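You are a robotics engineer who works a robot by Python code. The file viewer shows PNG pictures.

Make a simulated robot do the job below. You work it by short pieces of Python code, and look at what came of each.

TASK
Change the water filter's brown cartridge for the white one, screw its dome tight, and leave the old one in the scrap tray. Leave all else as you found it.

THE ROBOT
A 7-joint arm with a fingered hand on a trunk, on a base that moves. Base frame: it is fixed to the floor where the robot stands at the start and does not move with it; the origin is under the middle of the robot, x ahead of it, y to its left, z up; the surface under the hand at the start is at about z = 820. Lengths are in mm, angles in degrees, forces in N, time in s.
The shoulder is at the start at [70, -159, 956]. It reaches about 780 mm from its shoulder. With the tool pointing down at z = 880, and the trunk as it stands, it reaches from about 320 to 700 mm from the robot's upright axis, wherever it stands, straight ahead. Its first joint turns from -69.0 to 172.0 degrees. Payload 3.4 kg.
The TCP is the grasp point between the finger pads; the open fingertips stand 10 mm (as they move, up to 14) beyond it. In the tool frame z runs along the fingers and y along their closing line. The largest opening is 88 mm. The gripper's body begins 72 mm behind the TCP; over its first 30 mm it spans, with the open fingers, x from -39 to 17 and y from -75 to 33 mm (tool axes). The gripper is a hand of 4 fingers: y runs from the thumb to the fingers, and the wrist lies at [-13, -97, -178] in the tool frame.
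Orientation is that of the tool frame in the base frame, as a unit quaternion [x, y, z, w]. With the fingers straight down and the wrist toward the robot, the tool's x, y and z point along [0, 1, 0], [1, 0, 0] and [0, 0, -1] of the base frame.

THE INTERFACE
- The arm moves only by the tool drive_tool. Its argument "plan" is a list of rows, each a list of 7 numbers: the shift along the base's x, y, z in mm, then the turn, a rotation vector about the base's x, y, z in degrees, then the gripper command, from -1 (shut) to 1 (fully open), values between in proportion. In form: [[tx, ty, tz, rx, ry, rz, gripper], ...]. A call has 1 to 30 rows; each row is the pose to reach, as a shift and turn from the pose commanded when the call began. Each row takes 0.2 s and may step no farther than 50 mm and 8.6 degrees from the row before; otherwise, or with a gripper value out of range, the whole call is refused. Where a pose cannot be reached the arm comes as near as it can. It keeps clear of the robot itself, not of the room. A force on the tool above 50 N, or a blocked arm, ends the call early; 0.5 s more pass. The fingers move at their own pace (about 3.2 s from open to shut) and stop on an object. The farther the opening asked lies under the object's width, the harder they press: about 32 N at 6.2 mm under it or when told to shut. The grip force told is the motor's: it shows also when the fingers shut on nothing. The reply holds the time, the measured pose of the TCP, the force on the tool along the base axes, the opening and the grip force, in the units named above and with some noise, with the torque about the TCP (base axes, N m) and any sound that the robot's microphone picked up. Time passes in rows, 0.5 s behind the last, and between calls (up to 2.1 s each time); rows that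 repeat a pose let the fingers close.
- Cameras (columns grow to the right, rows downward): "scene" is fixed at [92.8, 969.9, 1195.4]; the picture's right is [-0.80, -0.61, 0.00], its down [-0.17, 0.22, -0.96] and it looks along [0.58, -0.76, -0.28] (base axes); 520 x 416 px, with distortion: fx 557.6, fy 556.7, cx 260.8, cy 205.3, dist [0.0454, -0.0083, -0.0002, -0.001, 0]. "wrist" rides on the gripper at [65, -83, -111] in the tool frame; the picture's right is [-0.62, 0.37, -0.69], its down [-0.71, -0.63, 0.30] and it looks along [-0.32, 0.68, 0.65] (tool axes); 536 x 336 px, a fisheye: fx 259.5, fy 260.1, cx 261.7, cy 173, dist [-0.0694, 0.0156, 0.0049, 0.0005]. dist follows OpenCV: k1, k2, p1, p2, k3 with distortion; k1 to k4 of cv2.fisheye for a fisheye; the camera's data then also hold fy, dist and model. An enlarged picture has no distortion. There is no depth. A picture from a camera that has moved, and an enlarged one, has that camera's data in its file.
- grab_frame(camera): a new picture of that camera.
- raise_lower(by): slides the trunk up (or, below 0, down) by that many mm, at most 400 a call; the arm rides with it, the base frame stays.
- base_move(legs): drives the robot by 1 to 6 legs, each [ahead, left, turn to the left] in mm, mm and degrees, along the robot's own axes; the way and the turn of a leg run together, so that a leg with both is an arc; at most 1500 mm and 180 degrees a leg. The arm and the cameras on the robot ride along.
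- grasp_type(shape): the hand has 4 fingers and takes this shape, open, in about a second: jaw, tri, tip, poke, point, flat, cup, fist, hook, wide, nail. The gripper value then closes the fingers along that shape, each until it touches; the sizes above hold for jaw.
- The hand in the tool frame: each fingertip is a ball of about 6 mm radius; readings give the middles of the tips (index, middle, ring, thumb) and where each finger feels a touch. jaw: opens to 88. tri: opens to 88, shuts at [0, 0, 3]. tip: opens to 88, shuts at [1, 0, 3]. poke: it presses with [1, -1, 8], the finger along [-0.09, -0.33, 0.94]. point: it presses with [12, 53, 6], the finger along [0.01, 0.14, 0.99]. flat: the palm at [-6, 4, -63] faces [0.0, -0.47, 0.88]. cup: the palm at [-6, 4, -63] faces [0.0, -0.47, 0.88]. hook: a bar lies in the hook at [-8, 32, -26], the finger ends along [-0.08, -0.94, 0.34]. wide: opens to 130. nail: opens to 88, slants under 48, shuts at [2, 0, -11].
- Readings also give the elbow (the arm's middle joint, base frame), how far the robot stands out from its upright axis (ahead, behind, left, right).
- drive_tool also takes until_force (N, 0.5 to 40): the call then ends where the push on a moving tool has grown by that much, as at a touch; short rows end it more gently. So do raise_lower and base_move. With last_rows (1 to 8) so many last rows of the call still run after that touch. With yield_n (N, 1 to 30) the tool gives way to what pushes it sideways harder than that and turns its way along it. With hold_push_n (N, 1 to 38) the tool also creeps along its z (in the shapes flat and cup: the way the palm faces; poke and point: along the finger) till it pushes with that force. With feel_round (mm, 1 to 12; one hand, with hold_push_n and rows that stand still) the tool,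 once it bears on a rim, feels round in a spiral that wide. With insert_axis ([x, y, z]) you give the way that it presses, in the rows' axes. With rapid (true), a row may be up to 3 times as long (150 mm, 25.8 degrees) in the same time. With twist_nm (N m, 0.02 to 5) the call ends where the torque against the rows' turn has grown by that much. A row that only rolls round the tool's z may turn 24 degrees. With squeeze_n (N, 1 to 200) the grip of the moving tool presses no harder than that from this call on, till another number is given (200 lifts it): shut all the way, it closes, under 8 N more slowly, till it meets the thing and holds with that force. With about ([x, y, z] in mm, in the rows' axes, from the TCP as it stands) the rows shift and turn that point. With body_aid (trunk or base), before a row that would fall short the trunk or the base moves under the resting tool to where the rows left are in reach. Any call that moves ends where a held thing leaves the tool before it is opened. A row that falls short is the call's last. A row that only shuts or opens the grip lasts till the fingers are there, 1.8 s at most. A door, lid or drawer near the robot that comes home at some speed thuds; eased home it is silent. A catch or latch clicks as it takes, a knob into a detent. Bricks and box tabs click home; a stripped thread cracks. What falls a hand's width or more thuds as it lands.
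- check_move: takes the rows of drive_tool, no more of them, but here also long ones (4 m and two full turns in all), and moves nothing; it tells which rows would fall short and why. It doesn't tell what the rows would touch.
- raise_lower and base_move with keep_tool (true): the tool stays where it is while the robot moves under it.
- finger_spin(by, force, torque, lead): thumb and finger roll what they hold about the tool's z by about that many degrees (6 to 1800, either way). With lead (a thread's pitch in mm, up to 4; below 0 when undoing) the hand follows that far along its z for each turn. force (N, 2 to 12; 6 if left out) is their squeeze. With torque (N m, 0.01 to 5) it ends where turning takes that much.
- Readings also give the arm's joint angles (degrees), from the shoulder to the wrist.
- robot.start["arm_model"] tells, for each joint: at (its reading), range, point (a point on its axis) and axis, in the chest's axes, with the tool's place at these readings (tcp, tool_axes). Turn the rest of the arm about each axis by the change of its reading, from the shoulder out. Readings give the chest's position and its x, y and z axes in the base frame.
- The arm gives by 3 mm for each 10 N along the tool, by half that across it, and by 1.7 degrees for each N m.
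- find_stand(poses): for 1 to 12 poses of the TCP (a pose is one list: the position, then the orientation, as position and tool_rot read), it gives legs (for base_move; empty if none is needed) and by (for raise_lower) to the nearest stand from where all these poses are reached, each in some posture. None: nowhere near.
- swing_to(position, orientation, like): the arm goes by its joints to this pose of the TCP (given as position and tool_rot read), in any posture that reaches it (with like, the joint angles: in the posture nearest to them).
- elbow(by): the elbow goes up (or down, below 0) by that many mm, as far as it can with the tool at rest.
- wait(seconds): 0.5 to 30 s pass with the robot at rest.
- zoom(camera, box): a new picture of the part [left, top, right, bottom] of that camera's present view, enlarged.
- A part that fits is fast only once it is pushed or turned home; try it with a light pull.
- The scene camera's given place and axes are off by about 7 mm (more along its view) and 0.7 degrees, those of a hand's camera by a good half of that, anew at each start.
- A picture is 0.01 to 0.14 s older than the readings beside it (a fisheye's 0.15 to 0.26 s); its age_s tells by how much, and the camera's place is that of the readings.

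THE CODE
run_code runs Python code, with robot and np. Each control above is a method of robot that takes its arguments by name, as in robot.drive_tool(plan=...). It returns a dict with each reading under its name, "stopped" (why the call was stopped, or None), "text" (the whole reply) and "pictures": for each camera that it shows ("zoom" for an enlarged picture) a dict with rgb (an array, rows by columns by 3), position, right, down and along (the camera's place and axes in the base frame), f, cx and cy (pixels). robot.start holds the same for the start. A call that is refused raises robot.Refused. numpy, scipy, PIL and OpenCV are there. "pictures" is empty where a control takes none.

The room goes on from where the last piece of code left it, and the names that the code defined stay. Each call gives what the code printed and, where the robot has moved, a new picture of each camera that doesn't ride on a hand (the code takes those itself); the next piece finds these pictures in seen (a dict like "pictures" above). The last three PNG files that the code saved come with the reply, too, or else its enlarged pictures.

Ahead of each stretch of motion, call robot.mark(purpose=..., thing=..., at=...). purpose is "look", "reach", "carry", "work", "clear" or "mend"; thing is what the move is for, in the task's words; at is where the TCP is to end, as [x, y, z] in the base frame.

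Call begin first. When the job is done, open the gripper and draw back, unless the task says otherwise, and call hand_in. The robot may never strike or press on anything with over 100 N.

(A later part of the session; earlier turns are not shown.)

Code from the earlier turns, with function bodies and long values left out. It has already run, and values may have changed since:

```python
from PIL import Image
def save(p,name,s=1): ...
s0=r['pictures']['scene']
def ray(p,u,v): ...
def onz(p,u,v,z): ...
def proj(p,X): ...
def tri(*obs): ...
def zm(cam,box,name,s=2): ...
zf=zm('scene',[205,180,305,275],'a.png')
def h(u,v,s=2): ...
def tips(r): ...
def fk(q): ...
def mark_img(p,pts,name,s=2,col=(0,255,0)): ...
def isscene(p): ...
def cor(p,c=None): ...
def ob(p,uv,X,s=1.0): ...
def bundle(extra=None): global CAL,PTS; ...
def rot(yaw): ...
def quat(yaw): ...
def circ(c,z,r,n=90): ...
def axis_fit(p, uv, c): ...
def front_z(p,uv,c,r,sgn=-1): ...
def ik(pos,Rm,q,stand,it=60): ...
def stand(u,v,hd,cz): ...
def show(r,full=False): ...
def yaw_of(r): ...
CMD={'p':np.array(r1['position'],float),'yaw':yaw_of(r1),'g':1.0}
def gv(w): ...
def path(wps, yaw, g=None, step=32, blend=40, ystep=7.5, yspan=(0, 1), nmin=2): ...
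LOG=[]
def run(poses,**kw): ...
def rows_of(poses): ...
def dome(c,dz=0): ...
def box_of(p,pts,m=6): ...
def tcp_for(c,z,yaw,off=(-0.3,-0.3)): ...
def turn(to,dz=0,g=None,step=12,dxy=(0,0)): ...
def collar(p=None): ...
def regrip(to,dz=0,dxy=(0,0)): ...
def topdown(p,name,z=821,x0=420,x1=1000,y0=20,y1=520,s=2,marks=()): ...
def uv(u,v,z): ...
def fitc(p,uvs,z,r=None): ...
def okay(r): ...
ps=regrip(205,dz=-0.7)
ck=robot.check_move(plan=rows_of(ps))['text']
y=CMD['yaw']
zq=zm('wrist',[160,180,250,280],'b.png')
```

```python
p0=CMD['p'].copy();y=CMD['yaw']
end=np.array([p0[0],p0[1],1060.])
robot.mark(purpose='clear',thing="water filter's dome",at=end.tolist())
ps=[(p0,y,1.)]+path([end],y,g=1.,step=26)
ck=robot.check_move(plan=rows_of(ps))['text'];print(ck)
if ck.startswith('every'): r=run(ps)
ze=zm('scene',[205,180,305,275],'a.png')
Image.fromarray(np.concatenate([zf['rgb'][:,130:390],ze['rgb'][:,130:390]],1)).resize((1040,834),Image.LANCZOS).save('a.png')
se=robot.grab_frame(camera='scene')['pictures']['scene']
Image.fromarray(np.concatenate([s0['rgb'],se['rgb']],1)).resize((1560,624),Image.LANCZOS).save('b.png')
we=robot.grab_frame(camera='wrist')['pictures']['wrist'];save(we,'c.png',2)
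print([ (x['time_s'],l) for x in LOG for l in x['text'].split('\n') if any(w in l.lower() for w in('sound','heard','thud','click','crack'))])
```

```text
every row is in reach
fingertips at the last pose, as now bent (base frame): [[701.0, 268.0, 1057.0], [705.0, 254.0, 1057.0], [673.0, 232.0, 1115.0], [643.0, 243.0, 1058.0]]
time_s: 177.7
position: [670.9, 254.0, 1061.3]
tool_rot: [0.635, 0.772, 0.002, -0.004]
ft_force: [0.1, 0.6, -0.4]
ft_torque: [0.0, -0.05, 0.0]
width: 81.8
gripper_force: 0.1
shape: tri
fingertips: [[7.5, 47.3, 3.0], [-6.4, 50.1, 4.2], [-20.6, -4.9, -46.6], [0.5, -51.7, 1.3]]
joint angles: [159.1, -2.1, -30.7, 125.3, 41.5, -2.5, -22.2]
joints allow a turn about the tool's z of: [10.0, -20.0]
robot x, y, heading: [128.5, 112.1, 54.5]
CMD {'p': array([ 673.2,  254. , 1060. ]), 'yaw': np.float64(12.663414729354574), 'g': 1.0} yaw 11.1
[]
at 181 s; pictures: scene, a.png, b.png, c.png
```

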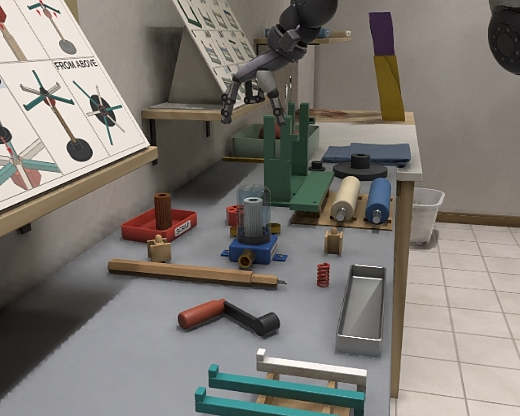

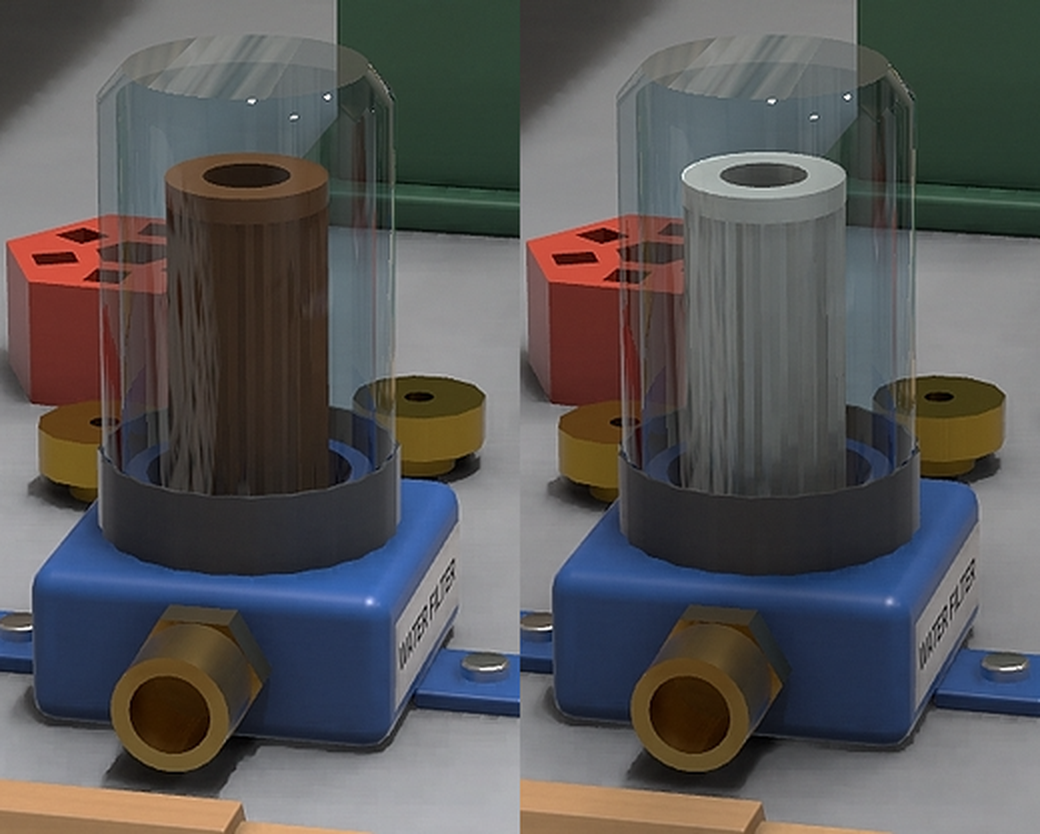

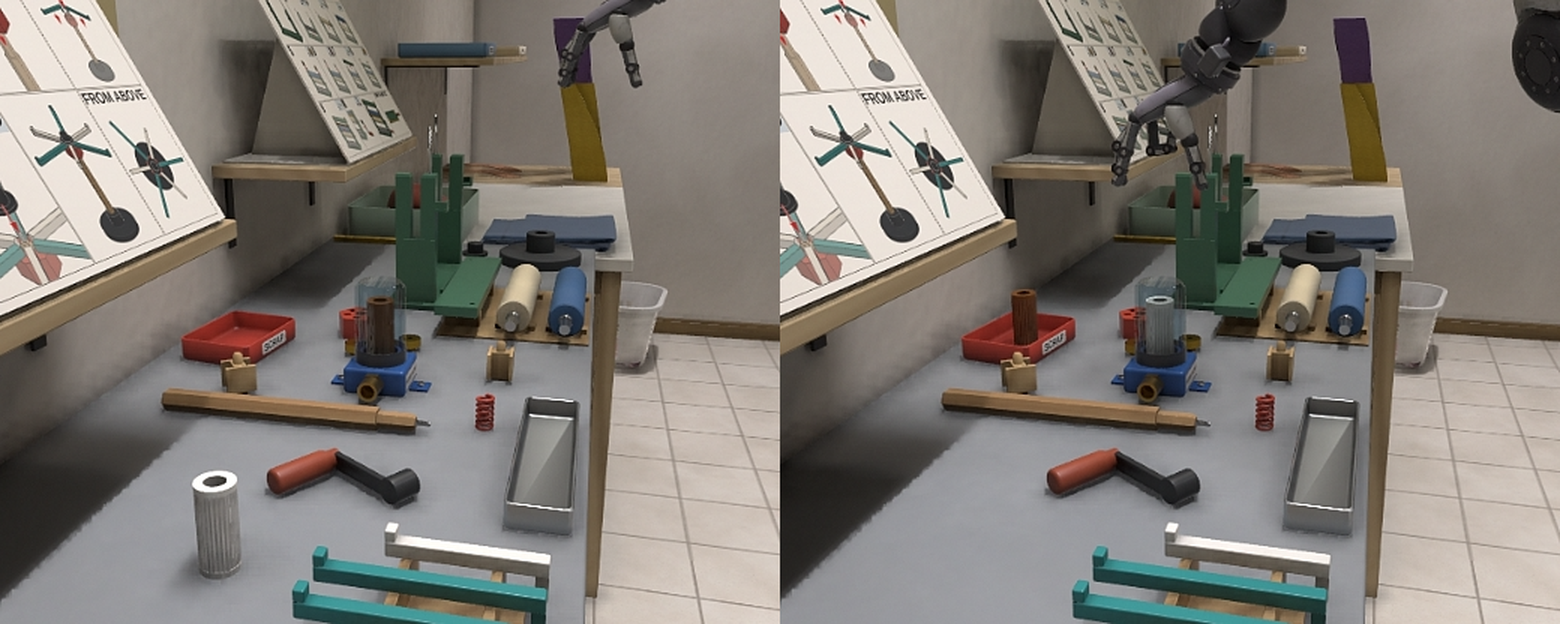

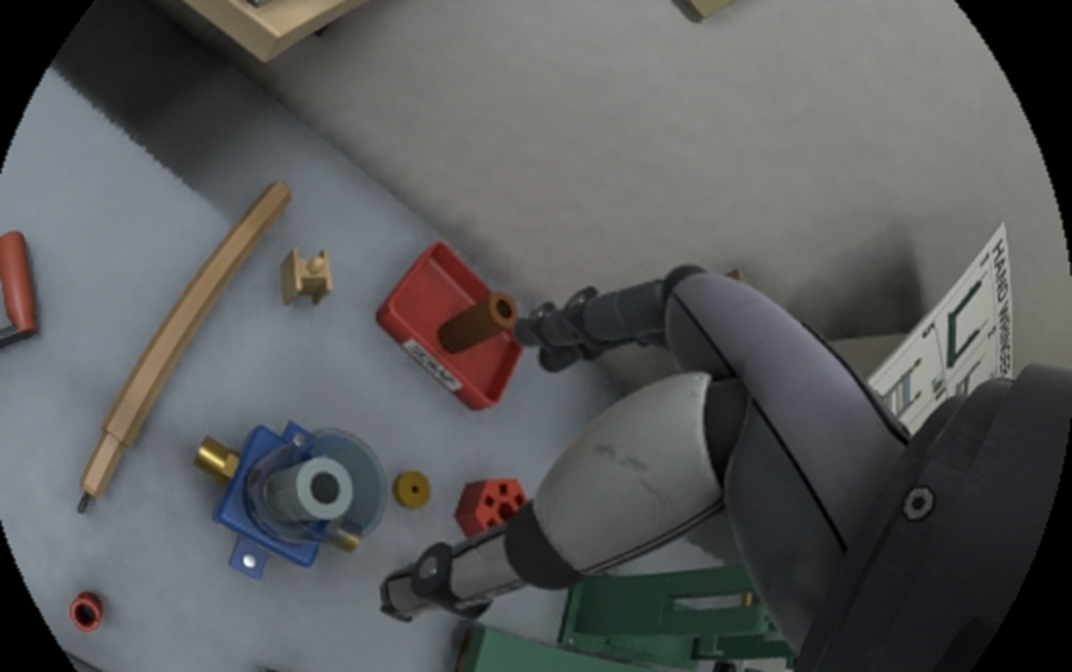

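Request:
hand_in()

```text
Handed in.
```

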